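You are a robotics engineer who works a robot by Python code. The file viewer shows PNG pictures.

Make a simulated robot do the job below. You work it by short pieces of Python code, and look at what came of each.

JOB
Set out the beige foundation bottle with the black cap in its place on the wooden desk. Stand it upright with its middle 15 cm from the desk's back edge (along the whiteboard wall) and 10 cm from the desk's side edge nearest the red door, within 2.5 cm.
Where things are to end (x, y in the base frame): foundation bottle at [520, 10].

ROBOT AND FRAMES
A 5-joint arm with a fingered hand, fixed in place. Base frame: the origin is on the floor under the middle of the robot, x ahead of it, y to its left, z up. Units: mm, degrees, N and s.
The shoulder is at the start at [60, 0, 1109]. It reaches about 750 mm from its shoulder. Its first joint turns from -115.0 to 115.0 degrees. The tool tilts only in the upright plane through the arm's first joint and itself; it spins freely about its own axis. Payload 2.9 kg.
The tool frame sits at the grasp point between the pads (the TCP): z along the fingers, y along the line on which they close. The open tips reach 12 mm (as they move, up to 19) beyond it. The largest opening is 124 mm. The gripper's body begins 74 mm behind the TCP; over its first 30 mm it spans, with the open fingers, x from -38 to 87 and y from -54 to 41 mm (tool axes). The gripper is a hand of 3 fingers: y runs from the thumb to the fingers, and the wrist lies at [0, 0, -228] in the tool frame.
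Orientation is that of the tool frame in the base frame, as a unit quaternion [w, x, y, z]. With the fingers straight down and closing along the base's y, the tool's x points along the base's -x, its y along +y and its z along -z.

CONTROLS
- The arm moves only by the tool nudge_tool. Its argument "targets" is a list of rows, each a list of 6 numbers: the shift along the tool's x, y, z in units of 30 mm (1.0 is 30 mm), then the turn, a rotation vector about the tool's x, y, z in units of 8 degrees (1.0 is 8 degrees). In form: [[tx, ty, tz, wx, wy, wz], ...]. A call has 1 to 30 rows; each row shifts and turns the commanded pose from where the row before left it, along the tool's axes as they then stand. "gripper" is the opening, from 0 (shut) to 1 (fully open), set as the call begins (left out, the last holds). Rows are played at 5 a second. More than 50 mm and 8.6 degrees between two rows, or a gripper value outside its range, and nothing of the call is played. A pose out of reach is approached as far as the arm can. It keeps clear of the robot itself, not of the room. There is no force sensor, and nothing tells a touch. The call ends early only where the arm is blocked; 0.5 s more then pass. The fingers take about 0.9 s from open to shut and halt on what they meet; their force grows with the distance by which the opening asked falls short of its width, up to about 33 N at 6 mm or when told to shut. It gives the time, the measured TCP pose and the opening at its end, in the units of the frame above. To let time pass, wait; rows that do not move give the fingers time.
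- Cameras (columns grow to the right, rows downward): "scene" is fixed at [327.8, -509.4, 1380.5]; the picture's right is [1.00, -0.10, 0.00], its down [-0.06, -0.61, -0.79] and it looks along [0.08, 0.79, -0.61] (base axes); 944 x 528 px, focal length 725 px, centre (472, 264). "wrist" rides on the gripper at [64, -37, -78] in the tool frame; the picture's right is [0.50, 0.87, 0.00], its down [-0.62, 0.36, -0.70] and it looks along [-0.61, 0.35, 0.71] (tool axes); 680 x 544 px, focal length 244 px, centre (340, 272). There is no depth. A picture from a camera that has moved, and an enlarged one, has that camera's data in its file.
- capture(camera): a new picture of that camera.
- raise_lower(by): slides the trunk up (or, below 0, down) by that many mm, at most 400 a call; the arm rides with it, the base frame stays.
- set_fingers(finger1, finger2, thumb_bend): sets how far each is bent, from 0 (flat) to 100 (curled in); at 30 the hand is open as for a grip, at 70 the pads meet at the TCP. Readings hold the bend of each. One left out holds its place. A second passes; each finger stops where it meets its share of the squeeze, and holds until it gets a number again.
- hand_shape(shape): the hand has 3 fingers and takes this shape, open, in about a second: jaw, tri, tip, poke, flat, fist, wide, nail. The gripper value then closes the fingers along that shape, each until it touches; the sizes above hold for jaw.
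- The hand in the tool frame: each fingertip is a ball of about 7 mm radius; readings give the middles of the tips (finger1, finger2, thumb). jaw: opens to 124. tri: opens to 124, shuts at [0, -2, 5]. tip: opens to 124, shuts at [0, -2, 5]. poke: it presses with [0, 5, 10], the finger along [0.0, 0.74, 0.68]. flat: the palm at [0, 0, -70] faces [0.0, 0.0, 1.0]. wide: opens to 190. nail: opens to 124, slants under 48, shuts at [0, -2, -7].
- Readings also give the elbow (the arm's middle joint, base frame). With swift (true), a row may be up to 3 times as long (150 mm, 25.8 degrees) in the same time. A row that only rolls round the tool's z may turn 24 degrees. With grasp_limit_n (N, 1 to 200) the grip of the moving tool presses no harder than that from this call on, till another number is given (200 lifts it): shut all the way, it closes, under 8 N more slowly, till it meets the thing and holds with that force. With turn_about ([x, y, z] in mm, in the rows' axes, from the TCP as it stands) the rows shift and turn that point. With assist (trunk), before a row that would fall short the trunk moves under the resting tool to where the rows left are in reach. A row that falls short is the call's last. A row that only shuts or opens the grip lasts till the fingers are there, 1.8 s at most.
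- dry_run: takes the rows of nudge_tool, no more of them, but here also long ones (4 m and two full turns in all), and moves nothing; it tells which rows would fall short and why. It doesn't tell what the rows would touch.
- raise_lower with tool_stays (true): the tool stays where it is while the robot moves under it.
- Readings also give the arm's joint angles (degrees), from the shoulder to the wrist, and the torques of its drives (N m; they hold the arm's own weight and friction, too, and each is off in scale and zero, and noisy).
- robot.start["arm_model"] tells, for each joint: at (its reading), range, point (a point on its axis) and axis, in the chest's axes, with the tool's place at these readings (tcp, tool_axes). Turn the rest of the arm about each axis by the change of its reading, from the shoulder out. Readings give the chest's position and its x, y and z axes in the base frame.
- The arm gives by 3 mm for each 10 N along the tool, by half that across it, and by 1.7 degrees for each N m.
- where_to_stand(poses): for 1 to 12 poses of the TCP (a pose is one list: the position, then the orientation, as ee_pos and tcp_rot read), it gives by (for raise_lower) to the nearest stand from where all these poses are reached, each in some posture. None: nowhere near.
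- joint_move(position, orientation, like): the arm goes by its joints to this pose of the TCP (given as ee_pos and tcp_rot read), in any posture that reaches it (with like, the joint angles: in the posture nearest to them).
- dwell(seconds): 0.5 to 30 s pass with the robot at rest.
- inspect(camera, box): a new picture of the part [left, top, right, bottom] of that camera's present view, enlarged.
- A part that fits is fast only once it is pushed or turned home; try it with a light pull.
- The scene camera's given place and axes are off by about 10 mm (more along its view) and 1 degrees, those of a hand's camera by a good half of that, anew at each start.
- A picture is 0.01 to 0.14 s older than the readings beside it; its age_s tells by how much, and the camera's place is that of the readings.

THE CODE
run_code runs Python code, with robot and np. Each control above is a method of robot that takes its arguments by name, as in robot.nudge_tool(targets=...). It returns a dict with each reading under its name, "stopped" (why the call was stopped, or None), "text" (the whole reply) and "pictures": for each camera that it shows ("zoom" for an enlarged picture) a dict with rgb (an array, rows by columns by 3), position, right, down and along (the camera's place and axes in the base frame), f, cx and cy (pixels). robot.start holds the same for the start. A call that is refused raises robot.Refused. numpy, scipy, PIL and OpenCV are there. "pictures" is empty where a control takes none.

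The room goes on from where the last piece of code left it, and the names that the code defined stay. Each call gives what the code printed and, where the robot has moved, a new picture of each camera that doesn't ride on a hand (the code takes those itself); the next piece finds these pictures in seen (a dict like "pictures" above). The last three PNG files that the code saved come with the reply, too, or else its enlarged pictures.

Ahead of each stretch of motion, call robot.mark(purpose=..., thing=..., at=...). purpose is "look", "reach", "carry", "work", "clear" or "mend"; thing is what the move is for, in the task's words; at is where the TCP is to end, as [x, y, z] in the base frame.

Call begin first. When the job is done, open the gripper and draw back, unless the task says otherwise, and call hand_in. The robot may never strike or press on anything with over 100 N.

Request:
begin()

```text
The code runs in /workdir/runs/start0.
t: 0.0
ee_pos: [286.2, 225.9, 980.3]
tcp_rot: [0.0, 0.0, 1.0, -0.001]
width: 123.9
shape: jaw
bend: [30.0, 30.0, 30.0]
fingertips: [[58.7, 33.3, 5.5], [-59.3, 33.9, 4.9], [-0.2, -69.2, 4.9]]
joint angles: [-44.7, 24.1, 0.0, 116.9, 0.0, 39.0, -45.3]
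joint torques: [-0.43, -8.83, -0.09, -2.92, 0.0, 0.04, 0.06]
elbow: [167.3, 103.7, 1364.4]
trunk travel left (down, up): [-650.0, 340.0]
chest position: [0.7, 2.3, 1110.1]
chest axes: [[1.0, -0.0002, -0.0001], [0.0002, 1.0, -0.002], [0.0001, 0.002, 1.0]]
at 0 s; pictures: scene
```

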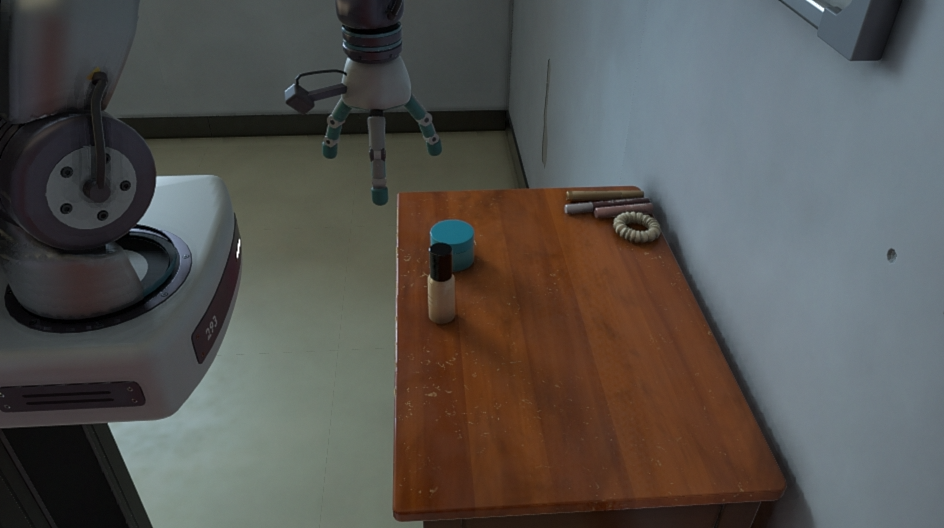

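```python
print(robot.start.keys())
print(robot.start['arm_model'])
p=robot.start['pictures']['scene']
print({k:v for k,v in p.items() if k!='rgb'})
r=robot.inspect(camera='scene',box=[380,190,540,350])
print({k:v for k,v in r['pictures']['zoom'].items() if k!='rgb'})
w=robot.capture(camera='wrist')
print(w['text'])
from PIL import Image
Image.fromarray(r['pictures']['zoom']['rgb']).save('z.png')
Image.fromarray(w['pictures']['wrist']['rgb']).save('w.png')
print({k:v for k,v in w['pictures']['wrist'].items() if k!='rgb'})
```

```text
dict_keys(['stopped', 'text', 't', 'ee_pos', 'tcp_rot', 'width', 'shape', 'bend', 'fingertips', 'joint angles', 'joint torques', 'elbow', 'trunk travel left (down, up)', 'chest position', 'chest axes', 'pictures', 'arm_model'])
{'at': [-44.68, 24.05, 0.0, 116.93, 0.0, 38.98, -45.3], 'range': [[-112.0, 112.0], [-18.0, 155.0], [0.0, 0.0], [2.0, 147.0], [0.0, 0.0], [-115.0, 115.0], [-172.0, 172.0]], 'point': [[59.9, -2.0, -99.9], [59.9, -2.2, 0.1], [85.5, 22.9, 80.6], [166.4, 102.6, 255.2], [217.1, 152.7, 219.8], [285.9, 221.1, 100.4], [286.0, 221.2, 30.4]], 'axis': [[0.0001, 0.002, -1.0], [-0.7032, 0.711, 0.0014], [0.0, 0.0, 0.0], [-0.7032, 0.711, 0.0014], [0.0, 0.0, 0.0], [-0.7032, 0.711, 0.0014], [0.0006, 0.0026, -1.0]], 'slides': [False, False, False, False, False, False, False], 'tcp': [286.1, 221.6, -127.7], 'tool_axes': [[-1.0, 0.0002, -0.0006], [0.0002, 1.0, 0.0026], [0.0006, 0.0026, -1.0]]}
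{'position': array([ 327.8, -509.4, 1380.5]), 'right': array([ 0.9953, -0.0968,  0.    ]), 'down': array([-0.0594, -0.6101, -0.7901]), 'along': array([ 0.0765,  0.7864, -0.613 ]), 'f': 725.3, 'cx': 472.0, 'cy': 264.0, 'age_s': 0.038}
{'position': array([ 327.8, -509.4, 1380.5]), 'right': array([ 0.9953, -0.0968,  0.    ]), 'down': array([-0.0594, -0.6101, -0.7901]), 'along': array([ 0.0765,  0.7864, -0.613 ]), 'f': 2393.6, 'cx': 511.6, 'cy': 244.2, 'age_s': 0.038}
taken
{'position': array([ 223.4,  189.5, 1057.6]), 'right': array([-0.4988,  0.8666, -0.0027]), 'down': array([0.6172, 0.3574, 0.701 ]), 'along': array([ 0.6084,  0.348 , -0.7132]), 'f': 244.1, 'cx': 340.0, 'cy': 272.0, 'age_s': 0.029}
at 0 s; pictures: z.png, w.png
```

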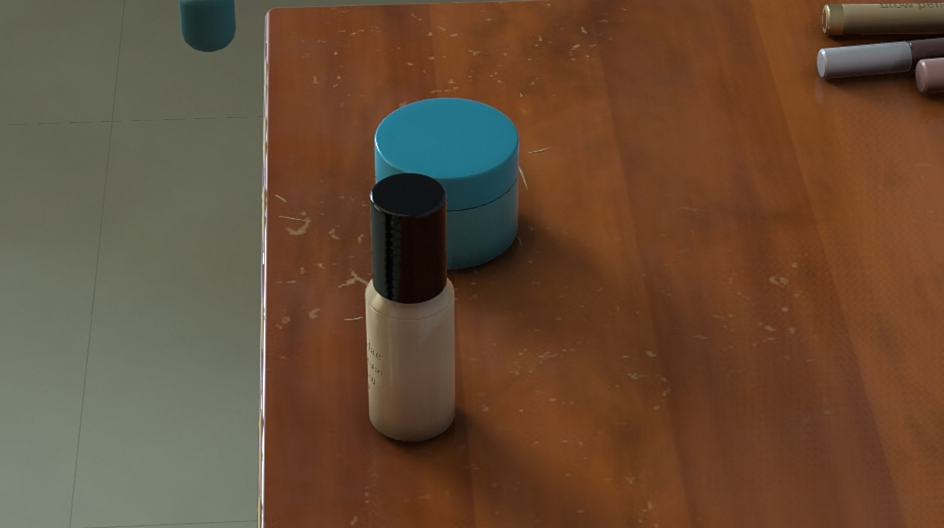

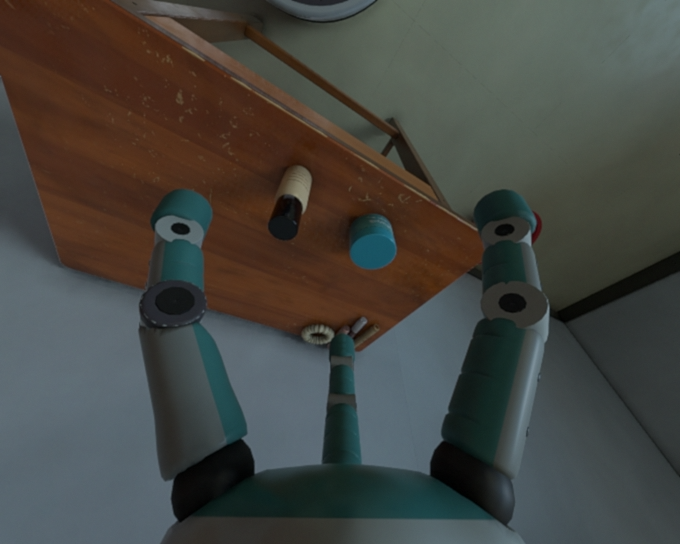

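```python
S=robot.start['pictures']['scene']; W=w['pictures']['wrist']
ZS=r['pictures']['zoom']
r2=robot.inspect(camera='wrist',box=[250,150,420,286])
ZW=r2['pictures']['zoom']
print({k:v for k,v in ZW.items() if k!='rgb'}, ZW['rgb'].shape)
Image.fromarray(ZW['rgb']).save('zw.png')
r3=robot.inspect(camera='scene',box=[380,160,700,340]); Z3=r3['pictures']['zoom']
Image.fromarray(Z3['rgb']).save('z3.png')
print({k:v for k,v in Z3.items() if k!='rgb'}, Z3['rgb'].shape)
def ray(P,u,v):
    d=P['along']+P['right']*(u-P['cx'])/P['f']+P['down']*(v-P['cy'])/P['f']
    return np.array(P['position'],float), d/np.linalg.norm(d)
def tri(*rays):
    A=np.zeros((3,3));b=np.zeros(3)
    for o,d in rays:
        M=np.eye(3)-np.outer(d,d);A+=M;b+=M@o
    x=np.linalg.solve(A,b)
    return x,[round(float(np.linalg.norm(np.cross(x-o,d))),1) for o,d in rays]
def onz(P,u,v,z):
    o,d=ray(P,u,v);return o+d*(z-o[2])/d[2]
def proj(P,x):
    q=np.array(x)-P['position'];a=q@P['along']
    return np.array([P['cx']+P['f']*(q@P['right'])/a,P['cy']+P['f']*(q@P['down'])/a])
print('cap',tri(ray(ZS,408,194),ray(W,283,230)))
print('jar',tri(ray(ZS,447,138),ray(W,373,251)))
print('corner',tri(ray(S,398,194),ray(W,484,232)))
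print('corner near back',tri(ray(S,786,487),ray(W,61,264)))
print('corner far back',tri(ray(S,641,186),ray(W,358,351)))
print('ring',tri(ray(S,637,226),ray(W,317,334)))
```

```text
{'position': array([ 223.4,  189.5, 1057.6]), 'right': array([-0.4988,  0.8666, -0.0027]), 'down': array([0.6172, 0.3574, 0.701 ]), 'along': array([ 0.6084,  0.348 , -0.7132]), 'f': 976.5, 'cx': 360.0, 'cy': 488.0, 'age_s': 0.029} (544, 680, 3)
{'position': array([ 327.8, -509.4, 1380.5]), 'right': array([ 0.9953, -0.0968,  0.    ]), 'down': array([-0.0594, -0.6101, -0.7901]), 'along': array([ 0.0765,  0.7864, -0.613 ]), 'f': 2127.6, 'cx': 272.5, 'cy': 305.1, 'age_s': 0.038} (528, 944, 3)
cap (array([364.17935251, 206.32085089, 855.93891349]), [7.8, 7.8])
jar (array([386.07635187, 335.45893637, 788.40256004]), [6.7, 6.7])
corner (array([303.36310245, 483.51419306, 755.30229103]), [2.6, 2.6])
corner near back (array([700.76313392, -87.81084548, 745.18756008]), [9.8, 9.8])
corner far back (array([721.72719616, 527.11445524, 732.76156214]), [10.5, 10.5])
ring (array([672.76356101, 383.93275087, 751.00396975]), [10.2, 10.2])
at 0 s; pictures: zw.png, z3.png
```

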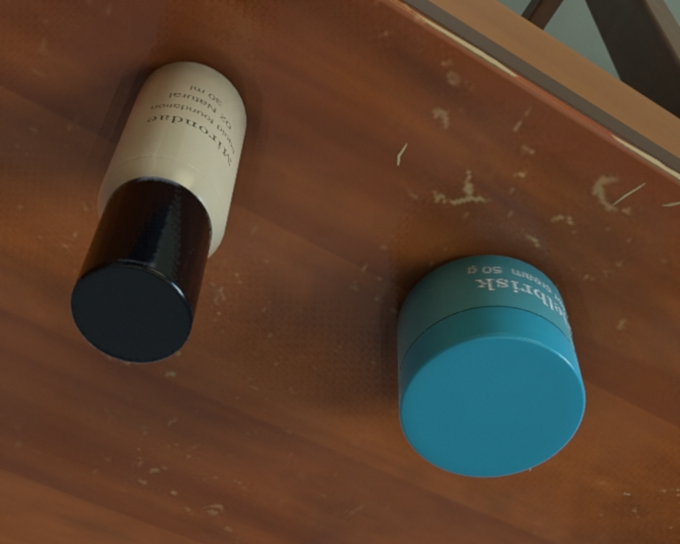

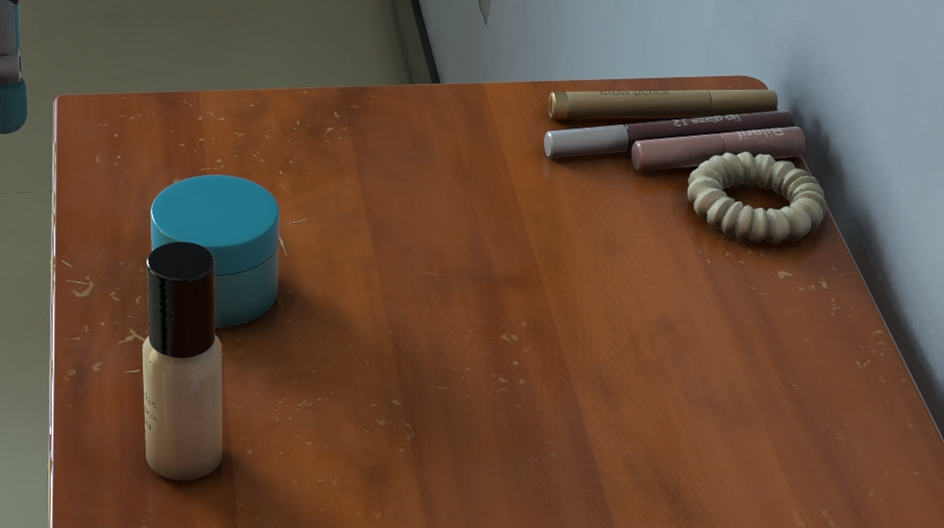

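```python
Z={}
def zoom(name,cam,box):
    r=robot.inspect(camera=cam,box=box);Z[name]=r['pictures']['zoom'];Image.fromarray(Z[name]['rgb']).save(name+'.png');print(name,Z[name]['rgb'].shape,Z[name]['f'],Z[name]['cx'],Z[name]['cy'])
zoom('tips','scene',[280,100,480,212])
zoom('near','scene',[380,300,800,528])
zoom('wt','wrist',[130,100,560,444])
from scipy.spatial.transform import Rotation as Rot
def Rq(q): return Rot.from_quat([q[1],q[2],q[3],q[0]])
st=robot.start
R0=Rq(st['tcp_rot']);p0=np.array(st['ee_pos'])
tips=[p0+R0.apply(t) for t in st['fingertips']]
for t in tips: print(t,proj(Z['tips'],t),proj(Z['wt'],t))
```

```text
tips (528, 944, 3) 3419.4 905.7 773.1
near (528, 944, 3) 1630.3 206.8 -65.4
wt (544, 680, 3) 386.1 332.1 272.0
[227.5        259.18893341 974.73341107] [201.06475949 197.34089257] [595.52670646 134.140336  ]
[345.5        259.79013221 975.33220987] [678.27377553 172.0885577 ] [332.6691961  377.00412591]
[286.4        156.69033841 975.53840966] [435.70641823 399.7021626 ] [ 62.6016253  134.76575009]
at 0 s; pictures: tips.png, near.png, wt.png
```

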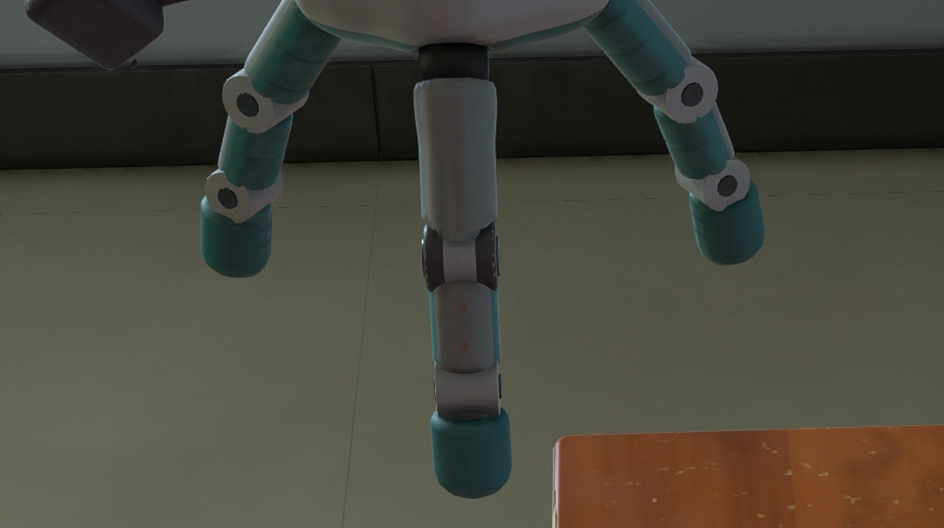

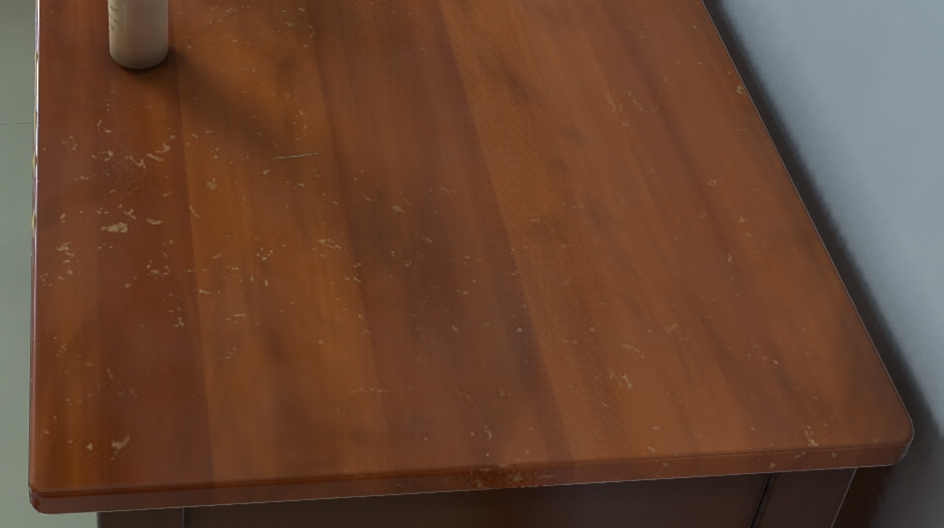

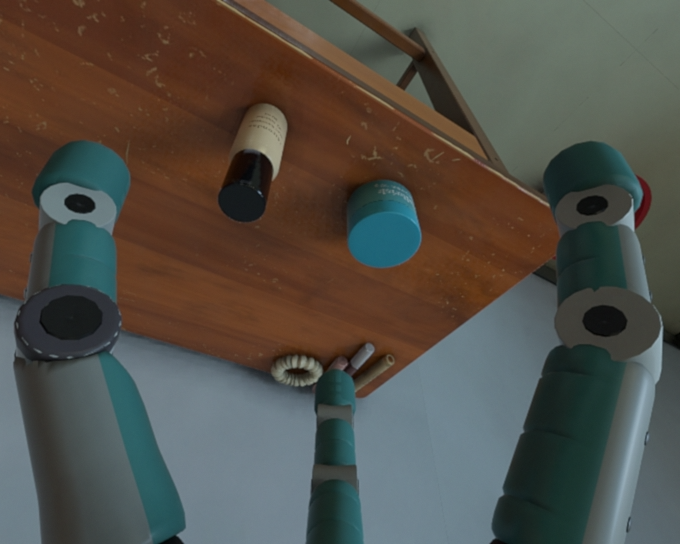

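```python
import cv2
zoom('wa','wrist',[0,0,340,272])
zoom('wb','wrist',[260,130,520,338])
zoom('wc','wrist',[20,170,190,306])
```

```text
wa (544, 680, 3) 488.3 680.0 544.0
wb (544, 680, 3) 638.5 209.2 371.4
wc (544, 680, 3) 976.5 1280.0 408.0
at 0 s; pictures: wa.png, wb.png, wc.png
```

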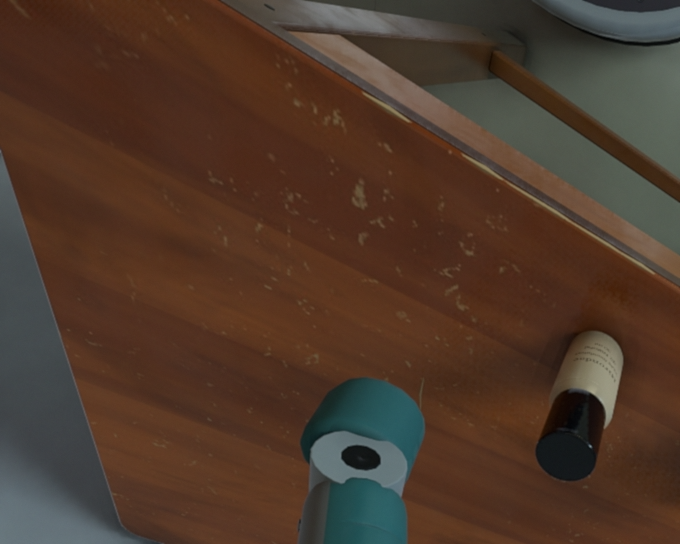

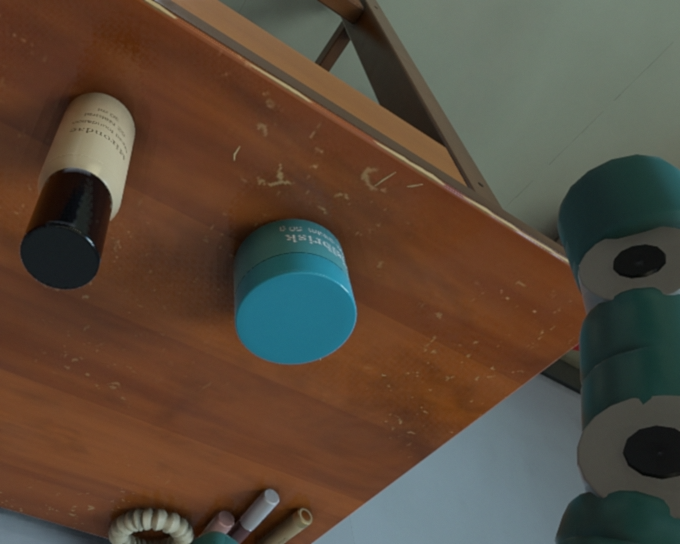

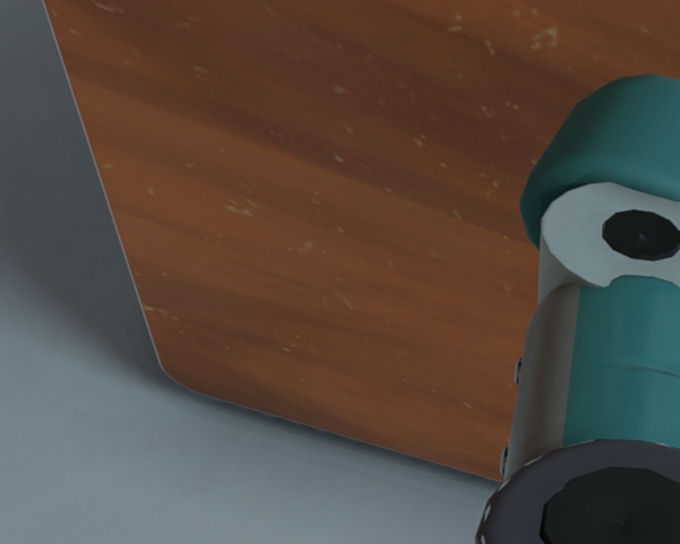

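```python
def mosaic(cam,boxes):
    return [robot.inspect(camera=cam,box=b)['pictures']['zoom'] for b in boxes]
SM=mosaic('scene',[[380,170,620,304],[560,170,800,304],[380,280,620,414],[560,280,800,414],[380,394,620,528],[560,394,800,528]])
WM=mosaic('wrist',[[0,0,200,160],[150,40,350,200],[0,130,200,290],[150,160,350,320],[300,140,500,300],[250,230,450,390]])
X0,X1,Y0,Y1=270,740,-130,560
def rect(Ps,z,sc=1.5):
    xs=np.arange(X0,X1,1/sc);ys=np.arange(Y1,Y0,-1/sc)
    XX,YY=np.meshgrid(xs,ys);pts=np.stack([XX,YY,np.full_like(XX,z)],-1)
    out=np.zeros(XX.shape+(3,),np.uint8);best=np.full(XX.shape,0.)
    for P in Ps:
        q=pts-P['position'];a=q@P['along']
        u=P['cx']+P['f']*(q@P['right'])/a;v=P['cy']+P['f']*(q@P['down'])/a
        h,w_=P['rgb'].shape[:2]
        m=np.minimum(np.minimum(u,w_-1-u),np.minimum(v,h-1-v))*(a>0)
        im=cv2.remap(P['rgb'],(u-.5).astype('f4'),(v-.5).astype('f4'),cv2.INTER_LINEAR)
        k=m>best;out[k]=im[k];best[k]=m[k]
    return out
a=rect(SM,750);b=rect(WM,750)
Image.fromarray(np.clip(np.hstack([a,b])*1.5,0,255).astype('u1')).save('rect.png')
```

```text
at 0 s; pictures: rect.png
```

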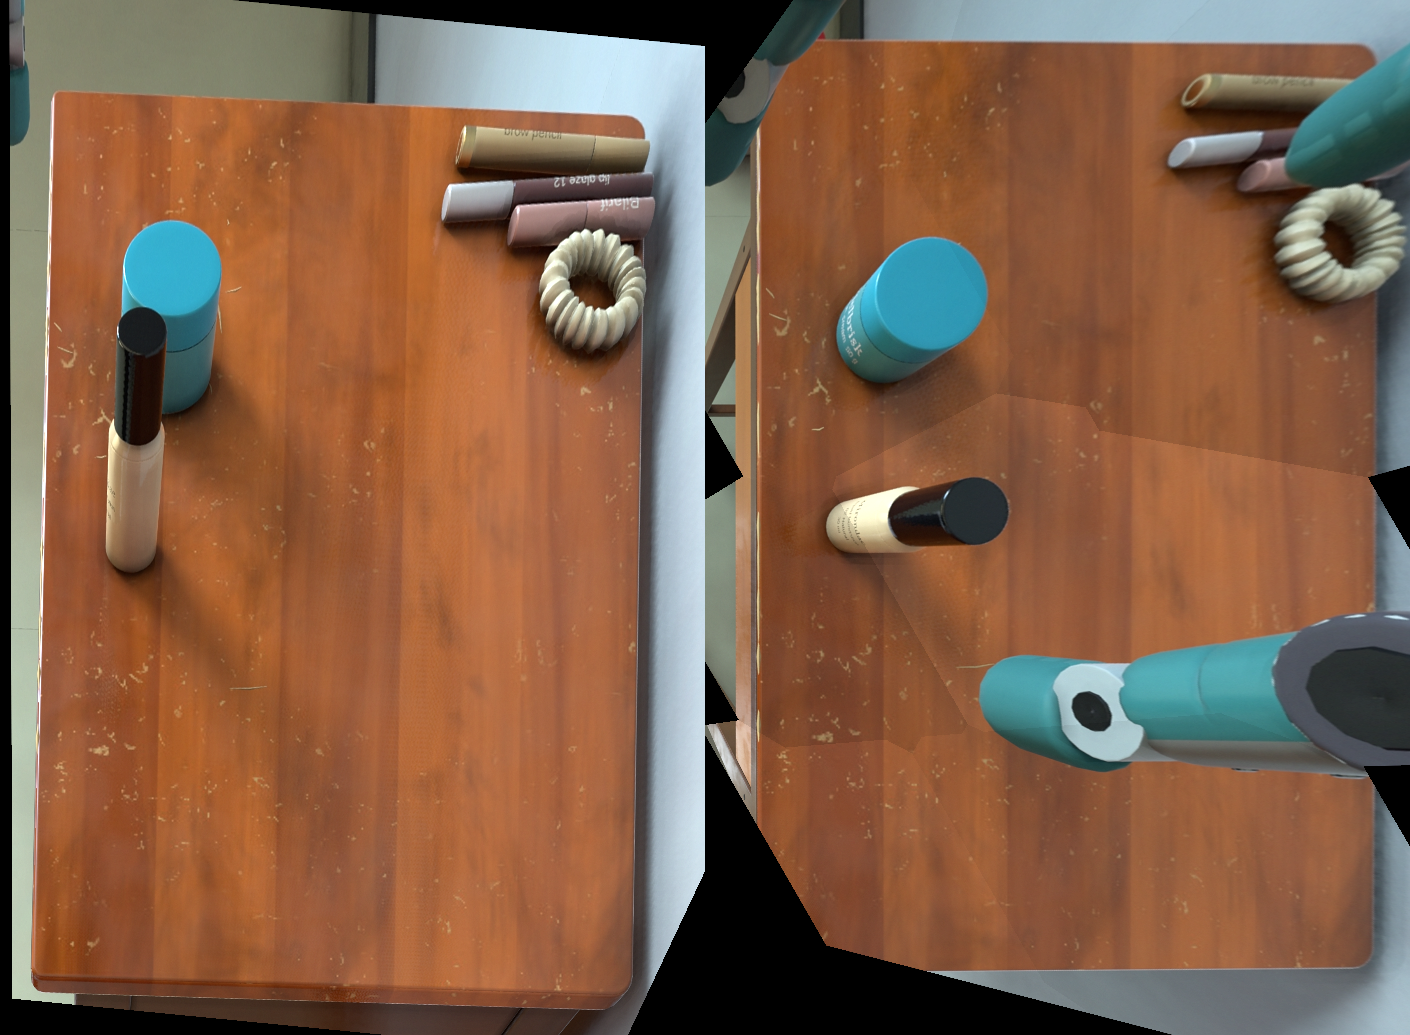

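```python
def hp(im):
    g=im[...,1].astype('f4')+im[...,2].astype('f4')*.5+1
    return (cv2.GaussianBlur(g,(0,0),1.0)/cv2.GaussianBlur(g,(0,0),6)-1).astype('f4')
sc=1.5
pa=np.float32([[68,353],[98,750],[93,944],[586,481],[153,677],[629,651]])
pb=np.float32([[783-705,326],[803-705,724],[783-705,921],[1321-705,437],[866-705,651],[1365-705,620]])
# coarse homography from a few
pa0=np.float32([[68,353],[98,750],[644,116],[632,995],[53,92]]);pb0=np.float32([[78,326],[98,724],[671,44],[667,967],[55,41]])
H,_=cv2.findHomography(pa0,pb0)
def matches(a,b,H,step=30,hw=22,sr=12,th=.6):
    aw=cv2.warpPerspective(a,H,(b.shape[1],b.shape[0]));A=hp(aw);B=hp(b);out=[]
    Hi=np.linalg.inv(H)
    for y in range(hw+sr,b.shape[0]-hw-sr,step):
        for x in range(hw+sr,b.shape[1]-hw-sr,step):
            pt=aw[y-hw:y+hw+1,x-hw:x+hw+1].astype(int);pb_=b[y-hw:y+hw+1,x-hw:x+hw+1].astype(int)
            if ((pt[...,0]-pt[...,2])>12).mean()<.995 or ((pb_[...,0]-pb_[...,2])>12).mean()<.995: continue
            c=cv2.matchTemplate(B[y-hw-sr:y+hw+sr+1,x-hw-sr:x+hw+sr+1],A[y-hw:y+hw+1,x-hw:x+hw+1],cv2.TM_CCOEFF_NORMED)
            j,i=np.unravel_index(c.argmax(),c.shape)
            if c[j,i]<th or min(i,j)==0 or max(i,j)==2*sr: continue
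            cc=c.copy();cc[max(0,j-4):j+5,max(0,i-4):i+5]=-1
            if cc.max()>c[j,i]-.15: continue
            dx=.5*(c[j,i-1]-c[j,i+1])/(c[j,i-1]-2*c[j,i]+c[j,i+1]);dy=.5*(c[j-1,i]-c[j+1,i])/(c[j-1,i]-2*c[j,i]+c[j+1,i])
            q=Hi@[x,y,1];out.append([q[0]/q[2],q[1]/q[2],x+i-sr+dx,y+j-sr+dy])
    return np.array(out)
m=matches(a,b,H);print(len(m))
H2,inl=cv2.findHomography(m[:,:2],m[:,2:],cv2.RANSAC,1.5);print(inl.sum())
m=matches(a,b,H2,step=22);H2,inl=cv2.findHomography(m[:,:2],m[:,2:],cv2.RANSAC,1.2);m=m[inl.ravel()>0];print(len(m),m.min(0),m.max(0))
def r2w(p,z=750): return np.array([X0+p[0]/sc,Y1-p[1]/sc,z])
mS=np.array([proj(S,r2w(p[:2])) for p in m]);mW=np.array([proj(W,r2w(p[2:])) for p in m])
def tofull(P,F,u,v): return np.array([(u-P['cx'])/P['f']*F['f']+F['cx'],(v-P['cy'])/P['f']*F['f']+F['cy']])
from scipy.optimize import least_squares
def adj(P,d):
    Q=dict(P);R=Rot.from_rotvec(np.radians(d[3:6]))
    Q['position']=P['position']+d[:3]
    for k in('right','down','along'):Q[k]=R.apply(P[k])
    return Q
tipsS=[tofull(Z['tips'],S,*uv) for uv in [(236,243),(728,231),(471,460)]]
capS=tofull(ZS,S,408,194);capW=tofull(ZW,W,132,312);jarS=tofull(ZS,S,447,138);jarW=tofull(ZW,W,492,404)
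def res(x,usetips=True):
    s=adj(S,x[:6]);w_=adj(W,x[6:12]);z=x[12]
    r=[x[:3]/10,x[3:6]/1,x[6:9]/4,x[9:12]/.5]
    r.append(np.concatenate([(proj(s,onz(w_,*q,z))-p)/1.0 for p,q in zip(mS,mW)]))
    r.append((proj(s,x[13:16])-capS)/.4);r.append((proj(w_,x[13:16])-capW)/.4)
    r.append((proj(s,x[16:19])-jarS)/.4);r.append((proj(w_,x[16:19])-jarW)/.4)
    if usetips:
        for t,uv in zip(tips,tipsS): r.append((proj(s,t)-uv)/1.5)
    return np.concatenate(r)
x0=np.r_[np.zeros(12),750,364,206,856,386,335,790]
for ut in (True,False):
    f=least_squares(res,x0,args=(ut,));print(np.round(f.x,2),f.cost);print(np.round(np.sqrt(np.diag(np.linalg.inv(f.jac.T@f.jac))),2));print(np.round(f.fun[-14:],2))
    s=adj(S,f.x[:6]);z=f.x[12]
    for p in [(53,92),(644,116),(632,990),(32,975)]: print(onz(s,*proj(S,r2w(p)),z))
```

```text
172
170
430 [ 59.32647936 128.05625027  77.07318129  78.04005886] [598.77378943 960.8017017  628.18763988 935.94048261]
[ 1.1500e+00  1.2940e+01 -3.6100e+00  7.7000e-01 -7.4000e-01  1.1900e+00
 -1.0480e+01 -1.9500e+00 -3.7000e-01 -2.3000e-01 -3.1000e-01 -2.3000e-01
  7.6553e+02  3.5067e+02  2.0438e+02  8.7144e+02  3.7061e+02  3.2448e+02
  8.1212e+02] 14.25753451411417
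[4.66 7.12 4.15 0.07 0.06 0.36 1.35 3.62 2.03 0.05 0.06 0.36 4.19 1.25
 3.83 3.18 1.58 4.83 3.81]
[-0.52  0.54 -0.01  0.56 -1.27  1.6   0.06  1.93  0.26  0.53 -1.08 -0.01
 -0.27 -0.37]
[293.84068937 509.52837692 765.52641423]
[687.08213714 509.80629872 765.52641423]
[686.64294817 -77.18679697 765.52641423]
[292.58709551 -78.93431665 765.52641423]
[ 8.8000e+00  2.3500e+00  1.9300e+00  7.6000e-01 -7.4000e-01  9.1000e-01
 -1.4100e+00 -3.8000e-01 -3.1000e-01 -2.3000e-01 -3.2000e-01 -5.1000e-01
  7.6065e+02  3.6218e+02  2.0558e+02  8.6836e+02  3.8307e+02  3.2763e+02
  8.0803e+02] 9.538689269262244
[5.78 9.16 5.5  0.07 0.06 0.4  3.78 3.95 3.77 0.05 0.06 0.4  6.04 4.19
 4.14 4.98 4.57 5.14 5.61]
[-0.08 -0.11 -0.08 -0.06 -0.22 -0.23 -0.55  0.56 -0.01  0.59 -1.27  1.62
  0.06  1.95]
[305.9326094  516.21358552 760.64861073]
[705.86264265 514.52231917 760.64861073]
[702.47647206 -82.44563352 760.64861073]
[301.70622329 -82.24594202 760.64861073]
at 0 s; pictures: none, as the robot has not moved
```

```python
cur=dict(robot.start)
def rows_path(pts,n,R=None,p=None):
    R=R or Rq(cur['tcp_rot']);p=np.array(cur['ee_pos']) if p is None else p
    P=[p]+[np.array(q,float) for q in pts]
    # Bezier through control points, eased in time
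    def bez(t):
        Q=np.array(P)
        while len(Q)>1: Q=Q[:-1]*(1-t)+Q[1:]*t
        return Q[0]
    T=np.linspace(0,1,400);C=np.array([bez(t) for t in T]);L=np.r_[0,np.cumsum(np.linalg.norm(np.diff(C,axis=0),axis=1))]
    u=np.linspace(0,1,n+1);s=(1-np.cos(np.pi*u))/2*L[-1]
    Q=np.stack([np.interp(s,L,C[:,k]) for k in range(3)],1)
    return [list(map(float,R.inv().apply(d)/30))+[0,0,0] for d in np.diff(Q,axis=0)]
def show(r):
    for k in('stopped','t','ee_pos','tcp_rot','width','bend','fingertips','joint angles','joint torques'):print(k,r.get(k))
tgt=[352,204,900]
rows=rows_path([[345,206,950],tgt],7)
print(robot.dry_run(targets=rows)['text'])
robot.mark(purpose='reach',thing='foundation bottle',at=tgt)
cur=robot.nudge_tool(targets=rows,gripper=0.68);show(cur)
c1=cur
W1=robot.capture(camera='wrist')['pictures']['wrist'];Image.fromarray(W1['rgb']).save('w1.png')
WM1=mosaic('wrist',[[x,y,x+226,y+181] for x in (0,150,300,454) for y in (0,120,240)])
zoom('tips1','scene',[340,140,540,330])
```

```text
every row is in reach
fingertips at the last pose, as now bent (base frame): [[293.0, 237.0, 895.0], [411.0, 237.0, 895.0], [352.0, 134.0, 895.0]]
stopped None
t 2.5
ee_pos [351.6, 202.7, 900.2]
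tcp_rot [0.0, 0.0, 1.0, -0.001]
width 83.8
bend [43.0, 43.0, 44.0]
fingertips [[41.6, 24.1, 5.3], [-42.4, 24.4, 4.7], [-0.3, -49.0, 5.1]]
joint angles [-34.6, 40.5, 0.0, 110.7, 0.0, 28.8, -55.4]
joint torques [-0.25, -11.27, -0.17, -2.34, 0.0, 0.04, 0.06]
tips1 (528, 944, 3) 2015.7 560.9 344.6
at 2 s; pictures: scene, w1.png, tips1.png
```

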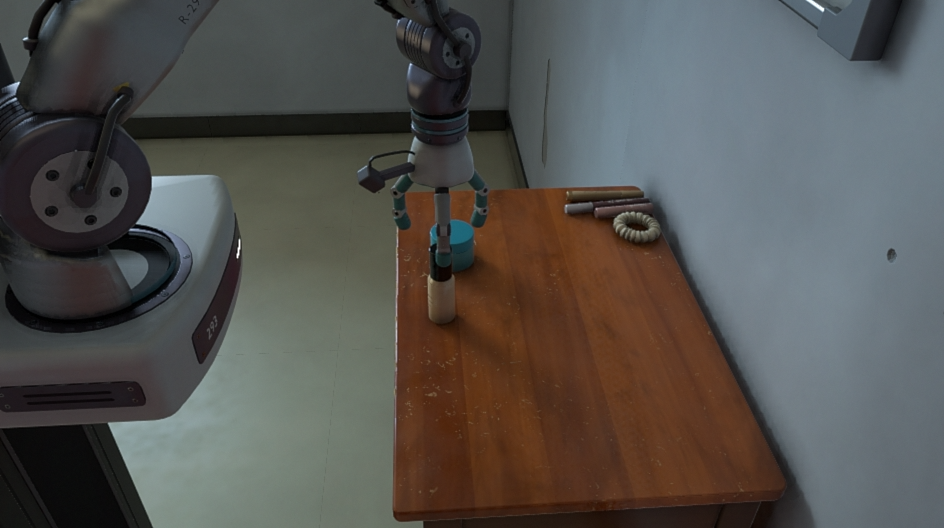

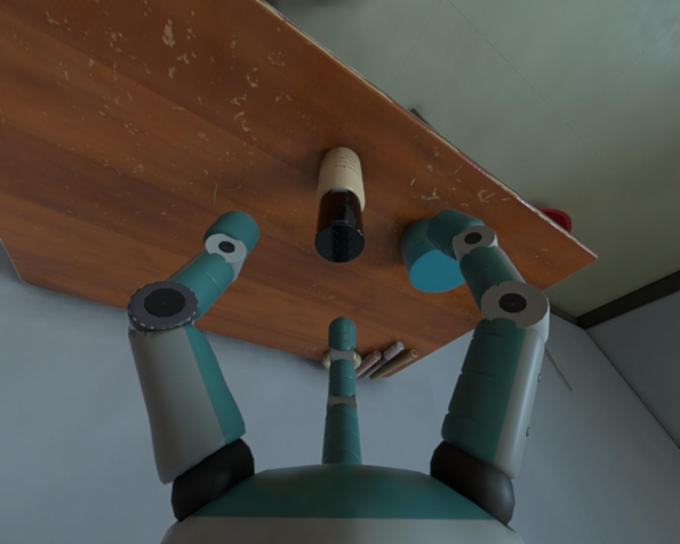

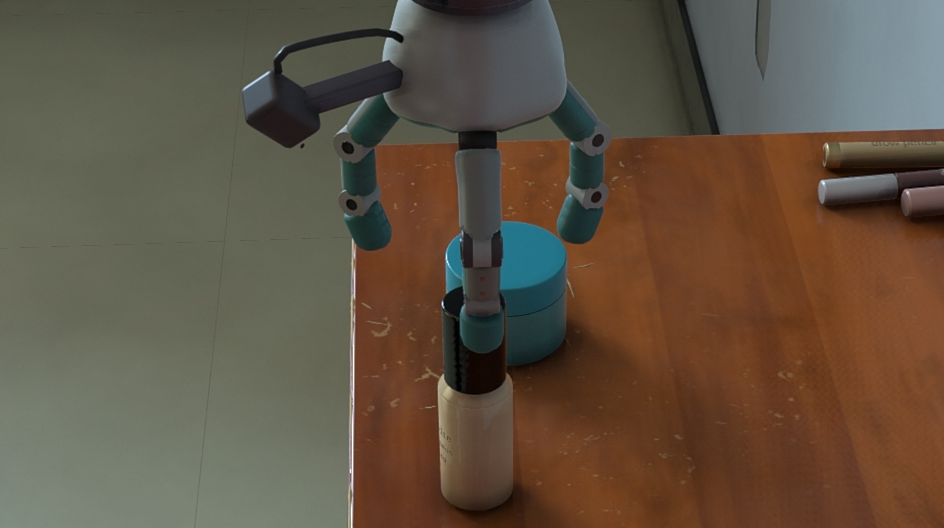

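```python
zoom('cap1','wrist',[270,135,440,271])
zoom('t1','scene',[380,200,500,280])
zoom('bot','scene',[390,235,500,335])
b1=rect(WM1,750)
Image.fromarray(np.clip(np.hstack([b,b1])*1.5,0,255).astype('u1')).save('rect1.png')
```

```text
cap1 (544, 680, 3) 976.5 280.0 548.0
t1 (528, 944, 3) 4787.2 683.2 422.4
bot (528, 944, 3) 3829.8 614.6 153.1
at 2 s; pictures: t1.png, bot.png, rect1.png
```

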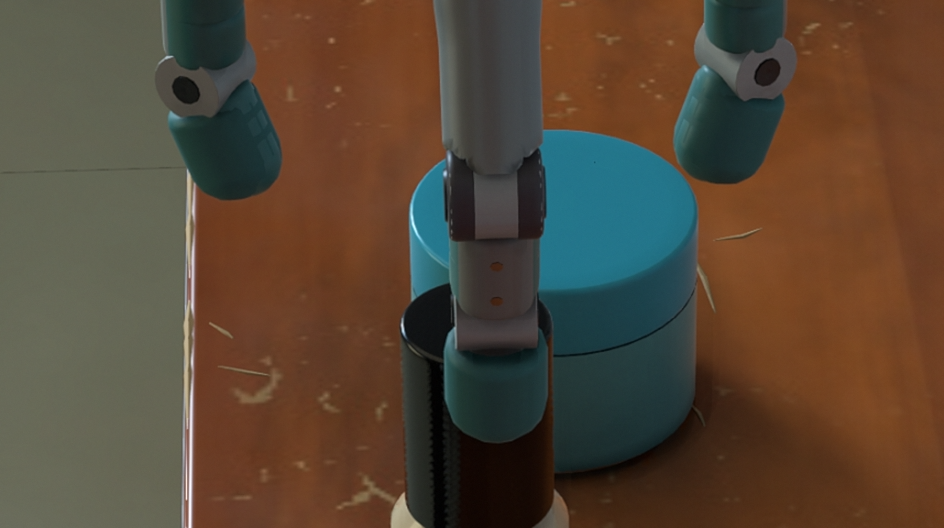

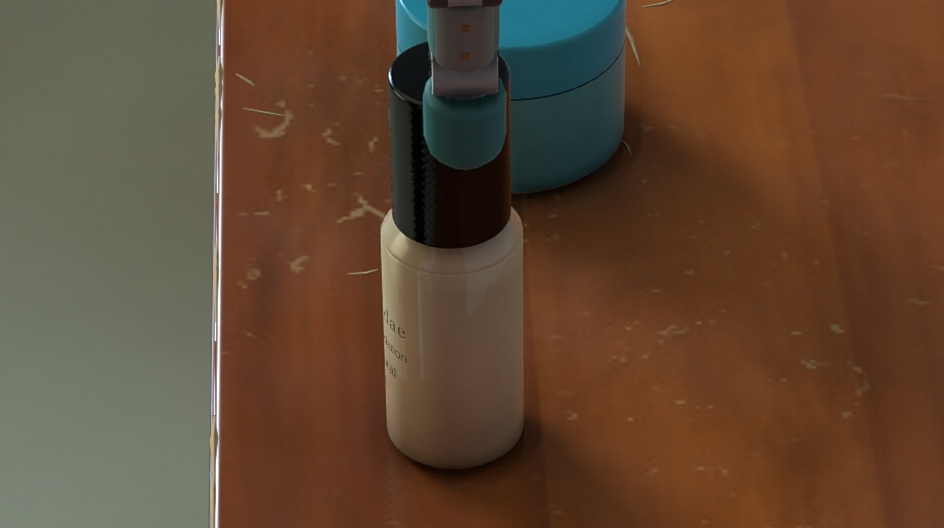

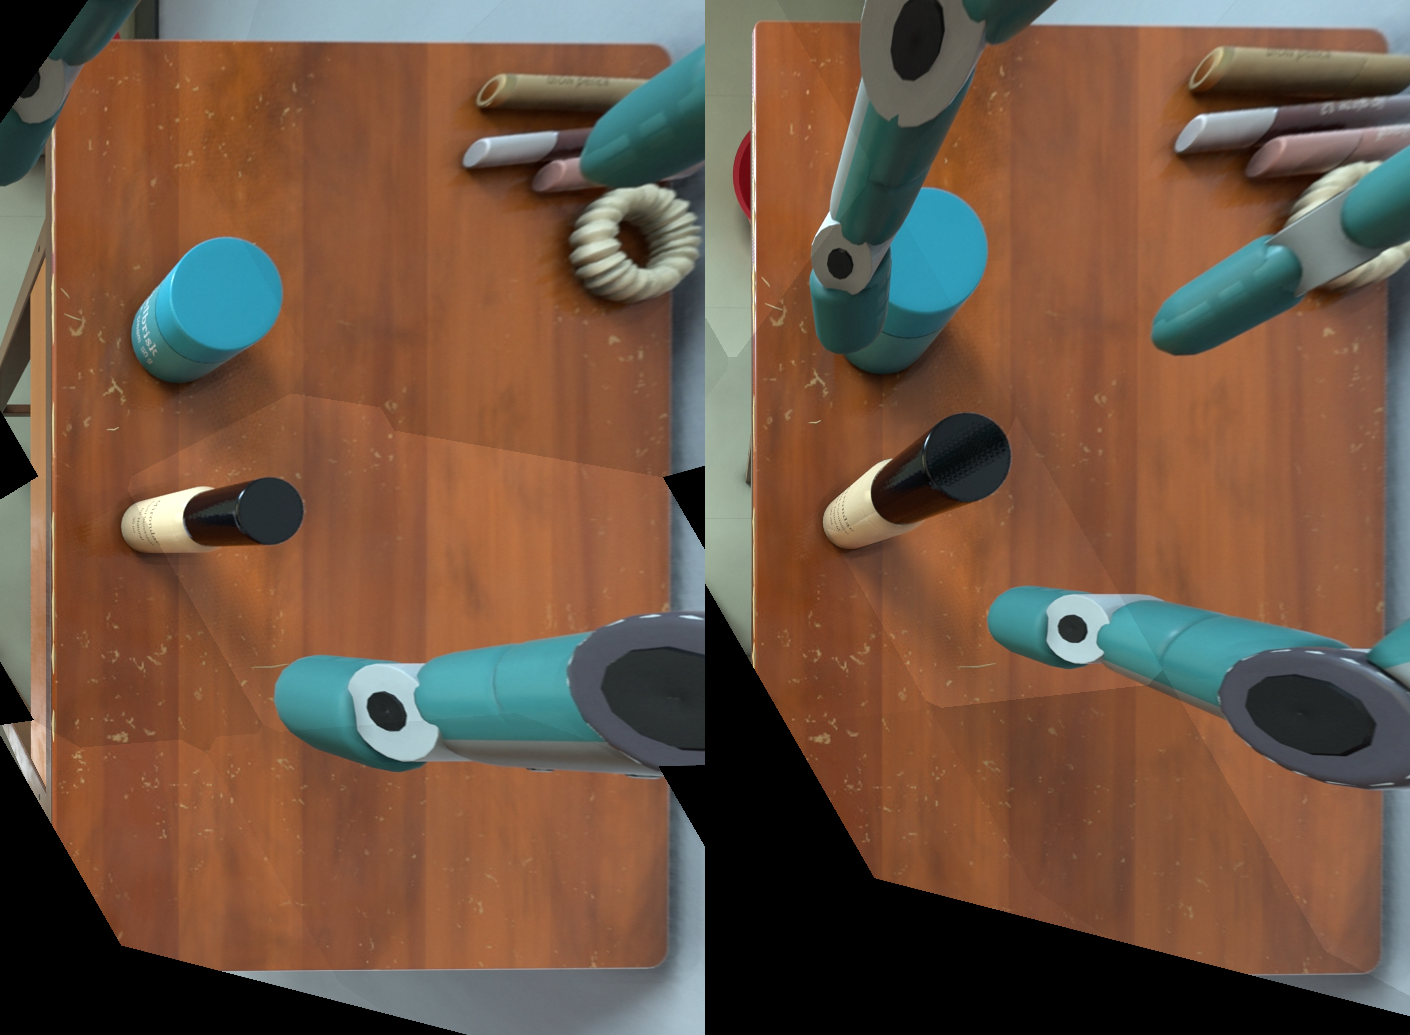

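View /workdir/runs/start0/cap1.png

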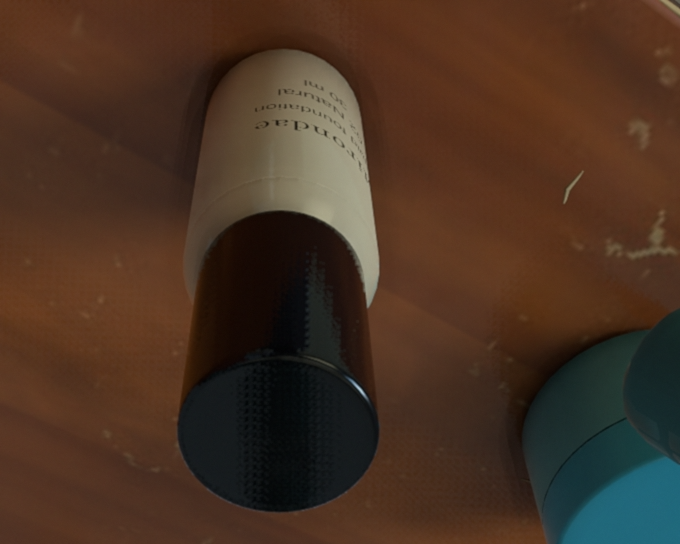

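```python
H,_=cv2.findHomography(np.float32([[78,326],[98,724],[671,44],[667,967],[55,41]]),np.float32([[71,317],[117,737],[683,28],[676,972],[49,21]]))
H,_=cv2.findHomography(np.float32([[78,326],[671,44],[667,967],[55,41],[113,428]]),np.float32([[71,317],[683,28],[676,972],[49,21],[107,423]]))
m1=matches(b,b1,H,sr=16);print(len(m1))
H3,inl=cv2.findHomography(m1[:,:2],m1[:,2:],cv2.RANSAC,1.5)
m1=matches(b,b1,H3,step=22);H3,inl=cv2.findHomography(m1[:,:2],m1[:,2:],cv2.RANSAC,1.2);m1=m1[inl.ravel()>0];print(len(m1),m1.min(0),m1.max(0))
nW0=np.array([proj(W,r2w(p[:2])) for p in m1]);nW1=np.array([proj(W1,r2w(p[2:])) for p in m1])
R1=Rq(c1['tcp_rot']);p1=np.array(c1['ee_pos']);tips1=[p1+R1.apply(t) for t in c1['fingertips']]
tipsS1=[tofull(Z['t1'],S,*uv) for uv in [(234,152),(722,137),(497,392)]]
capW1=tofull(Z['cap1'],W1,279,433)
def res2(x):
    s=adj(S,x[:6]);w0=adj(W,x[6:12]);w1=adj(W1,x[6:12]+x[19:25]);z=x[12]
    r=[x[:3]/10,x[3:6]/1,x[6:9]/6,x[9:12]/.6,x[19:22]/.7,x[22:25]/.15]
    r.append(np.concatenate([(proj(s,onz(w0,*q,z))-p)/1.0 for p,q in zip(mS,mW)]))
    r.append(np.concatenate([(proj(w1,onz(w0,*q,z))-p)/.6 for p,q in zip(nW1,nW0)]))
    r.append((proj(s,x[13:16])-capS)/.4);r.append((proj(w0,x[13:16])-capW)/.5);r.append((proj(w1,x[13:16])-capW1)/.7)
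    r.append((proj(s,x[16:19])-jarS)/.4);r.append((proj(w0,x[16:19])-jarW)/.5)
    for t,uv in zip(tips+tips1,tipsS+tipsS1): r.append((proj(s,t)-uv)/1.5)
    return np.concatenate(r)
f=least_squares(res2,np.r_[x0,np.zeros(6)]);np.set_printoptions(suppress=True)
print(np.round(f.x,2),f.cost);print(np.round(np.sqrt(np.diag(np.linalg.inv(f.jac.T@f.jac))),2));print(np.round(f.fun[-22:],2))
Sc=adj(S,f.x[:6]);zd=f.x[12];fx=f.x
for p in [(53,92),(644,116),(632,990),(32,975)]: print(onz(Sc,*proj(S,r2w(p)),zd))
Wc=adj(W,fx[6:12])
for p in [(55,41),(671,44),(667,967)]: print(onz(Wc,*proj(W,r2w(p)),zd))
B=adj(Z['bot'],fx[:6]);cap=fx[13:16]
for z in range(760,880,10): print(z,proj(B,[cap[0],cap[1],z]),proj(B,[cap[0],cap[1]-15,z]))
print('dia',141/B['f']*((np.r_[cap[:2],820]-B['position'])@B['along']))
```

```text
169
303 [81.75311692 72.69566227 77.82320908 55.94533768] [640.66002628 930.52641153 650.25028902 936.36131486]
[  2.36  18.09  -6.12   0.74  -0.73   1.34  -9.96  -4.    -0.36  -0.23
  -0.35  -0.07 768.64 349.78 202.5  873.43 369.45 321.55 814.93  -0.32
  -0.45  -0.38  -0.05  -0.03   0.05] 23.086073887271695
[4.03 4.22 2.85 0.06 0.06 0.32 0.97 4.24 2.53 0.04 0.06 0.32 3.33 0.81
 4.3  2.99 1.11 4.77 3.29 0.42 0.39 0.48 0.02 0.03 0.01]
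[-0.73  0.84 -0.02  0.32  0.03  0.61 -1.03  1.31  0.06  1.97  0.29  0.37
 -0.6  -0.1  -0.17 -0.25  1.15  0.37 -1.01  0.04 -0.09 -0.34]
[292.83422363 504.40124841 768.63954071]
[682.19053988 505.67441405 768.63954071]
[683.38804805 -75.35501512 768.63954071]
[293.07294002 -78.08654247 768.63954071]
[293.47417017 505.2112947  768.63954071]
[681.43739347 505.48870532 768.63954071]
[681.94387866 -76.94450944 768.63954071]
760 [454.18192038 456.09343451] [456.71996309 497.94039889]
770 [453.61681633 424.73851299] [456.16427806 466.45014426]
780 [453.04424803 392.96943619] [455.60115575 434.53842459]
790 [452.46406662 360.77794393] [455.03044584 402.19672155]
800 [451.87611923 328.15555489] [454.45199394 369.41628572]
810 [451.28024889 295.09355917] [453.86564144 336.18812864]
820 [450.67629436 261.58301055] [453.27122537 302.50301465]
830 [450.06409    227.61471838] [452.66857822 268.35145233]
840 [449.44346562 193.17923922] [452.05752785 233.72368553]
850 [448.8142463  158.26686806] [451.43789727 198.60968414]
860 [448.17625225 122.86762921] [450.80950446 162.99913436]
870 [447.52929864  86.97126681] [450.17216225 126.88142863]
dia 32.66219673048174
at 2 s; pictures: none, as the robot has not moved
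```

```python
tgt=[350,202.5,819]
robot.mark(purpose='reach',thing='foundation bottle',at=tgt)
cur=robot.nudge_tool(targets=rows_path([tgt],6),gripper=0.52);show(cur)
W2=robot.capture(camera='wrist')['pictures']['wrist'];Image.fromarray(W2['rgb']).save('w2.png');c2=cur
zoom('g0','scene',[370,215,530,335])
```

```text
stopped None
t 4.1
ee_pos [350.3, 203.0, 818.5]
tcp_rot [-0.001, 0.0, 1.0, -0.001]
width 63.9
bend [49.0, 49.0, 49.0]
fingertips [[34.6, 18.7, 5.0], [-34.0, 19.4, 5.4], [0.3, -39.1, 5.1]]
joint angles [-34.7, 54.0, 0.0, 109.5, 0.0, 16.5, -55.3]
joint torques [-0.07, -12.14, -0.2, -1.88, 0.01, 0.12, 0.05]
g0 (528, 944, 3) 3191.5 568.8 215.6
at 4 s; pictures: scene, w2.png, g0.png
```

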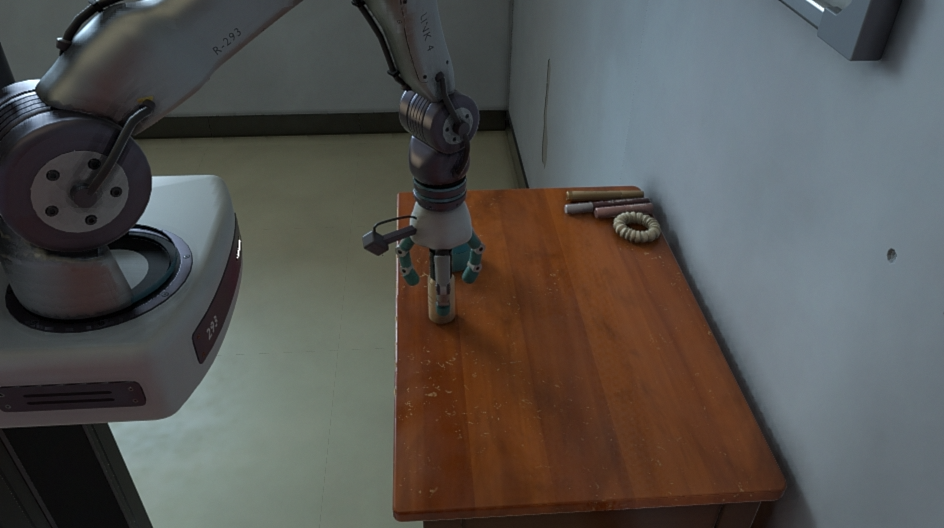

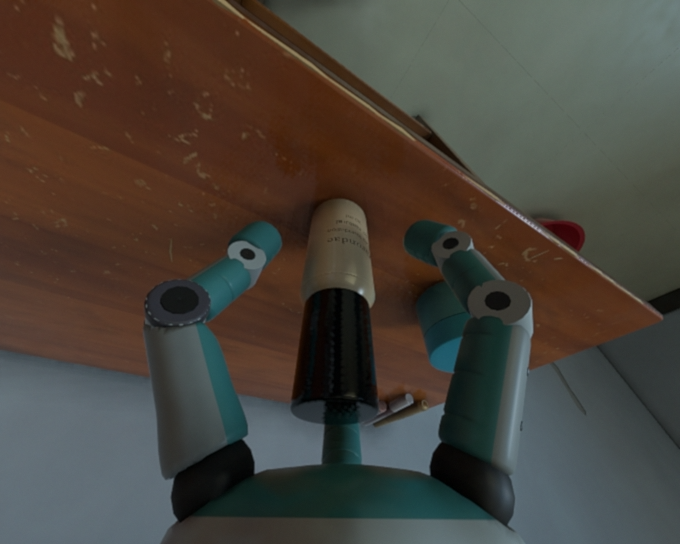

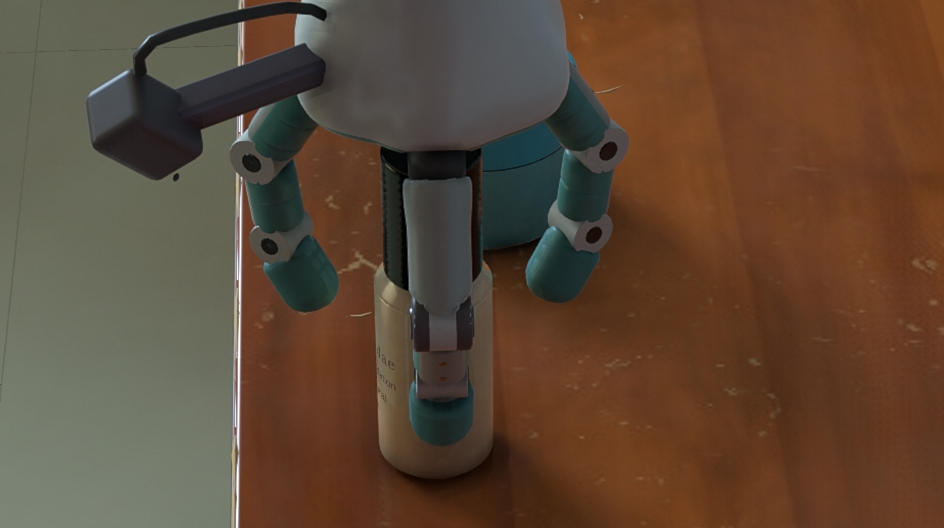

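```python
WM2=mosaic('wrist',[[x,y,x+226,y+181] for x in (0,150,300,454) for y in (0,120,240)])
robot.mark(purpose='reach',thing='foundation bottle',at=tgt)
cur=robot.nudge_tool(targets=[[0,0,0,0,0,0]],gripper=0.0,grasp_limit_n=15);show(cur);c3=cur
W3=robot.capture(camera='wrist')['pictures']['wrist'];Image.fromarray(W3['rgb']).save('w3.png')
zoom('g1','scene',[370,215,530,335])
```

```text
stopped None
t 6.0
ee_pos [350.5, 203.0, 818.4]
tcp_rot [0.0, 0.0, 1.0, -0.001]
width 29.9
bend [61.0, 63.0, 59.0]
fingertips [[17.3, 9.8, 5.5], [-15.3, 9.3, 4.1], [0.1, -22.0, 5.5]]
joint angles [-34.7, 54.0, 0.0, 109.5, 0.0, 16.5, -55.3]
joint torques [-0.34, -12.19, -0.19, -1.66, 0.0, 0.03, 0.06]
g1 (528, 944, 3) 3191.5 568.8 215.6
at 6 s; pictures: scene, w3.png, g1.png
```

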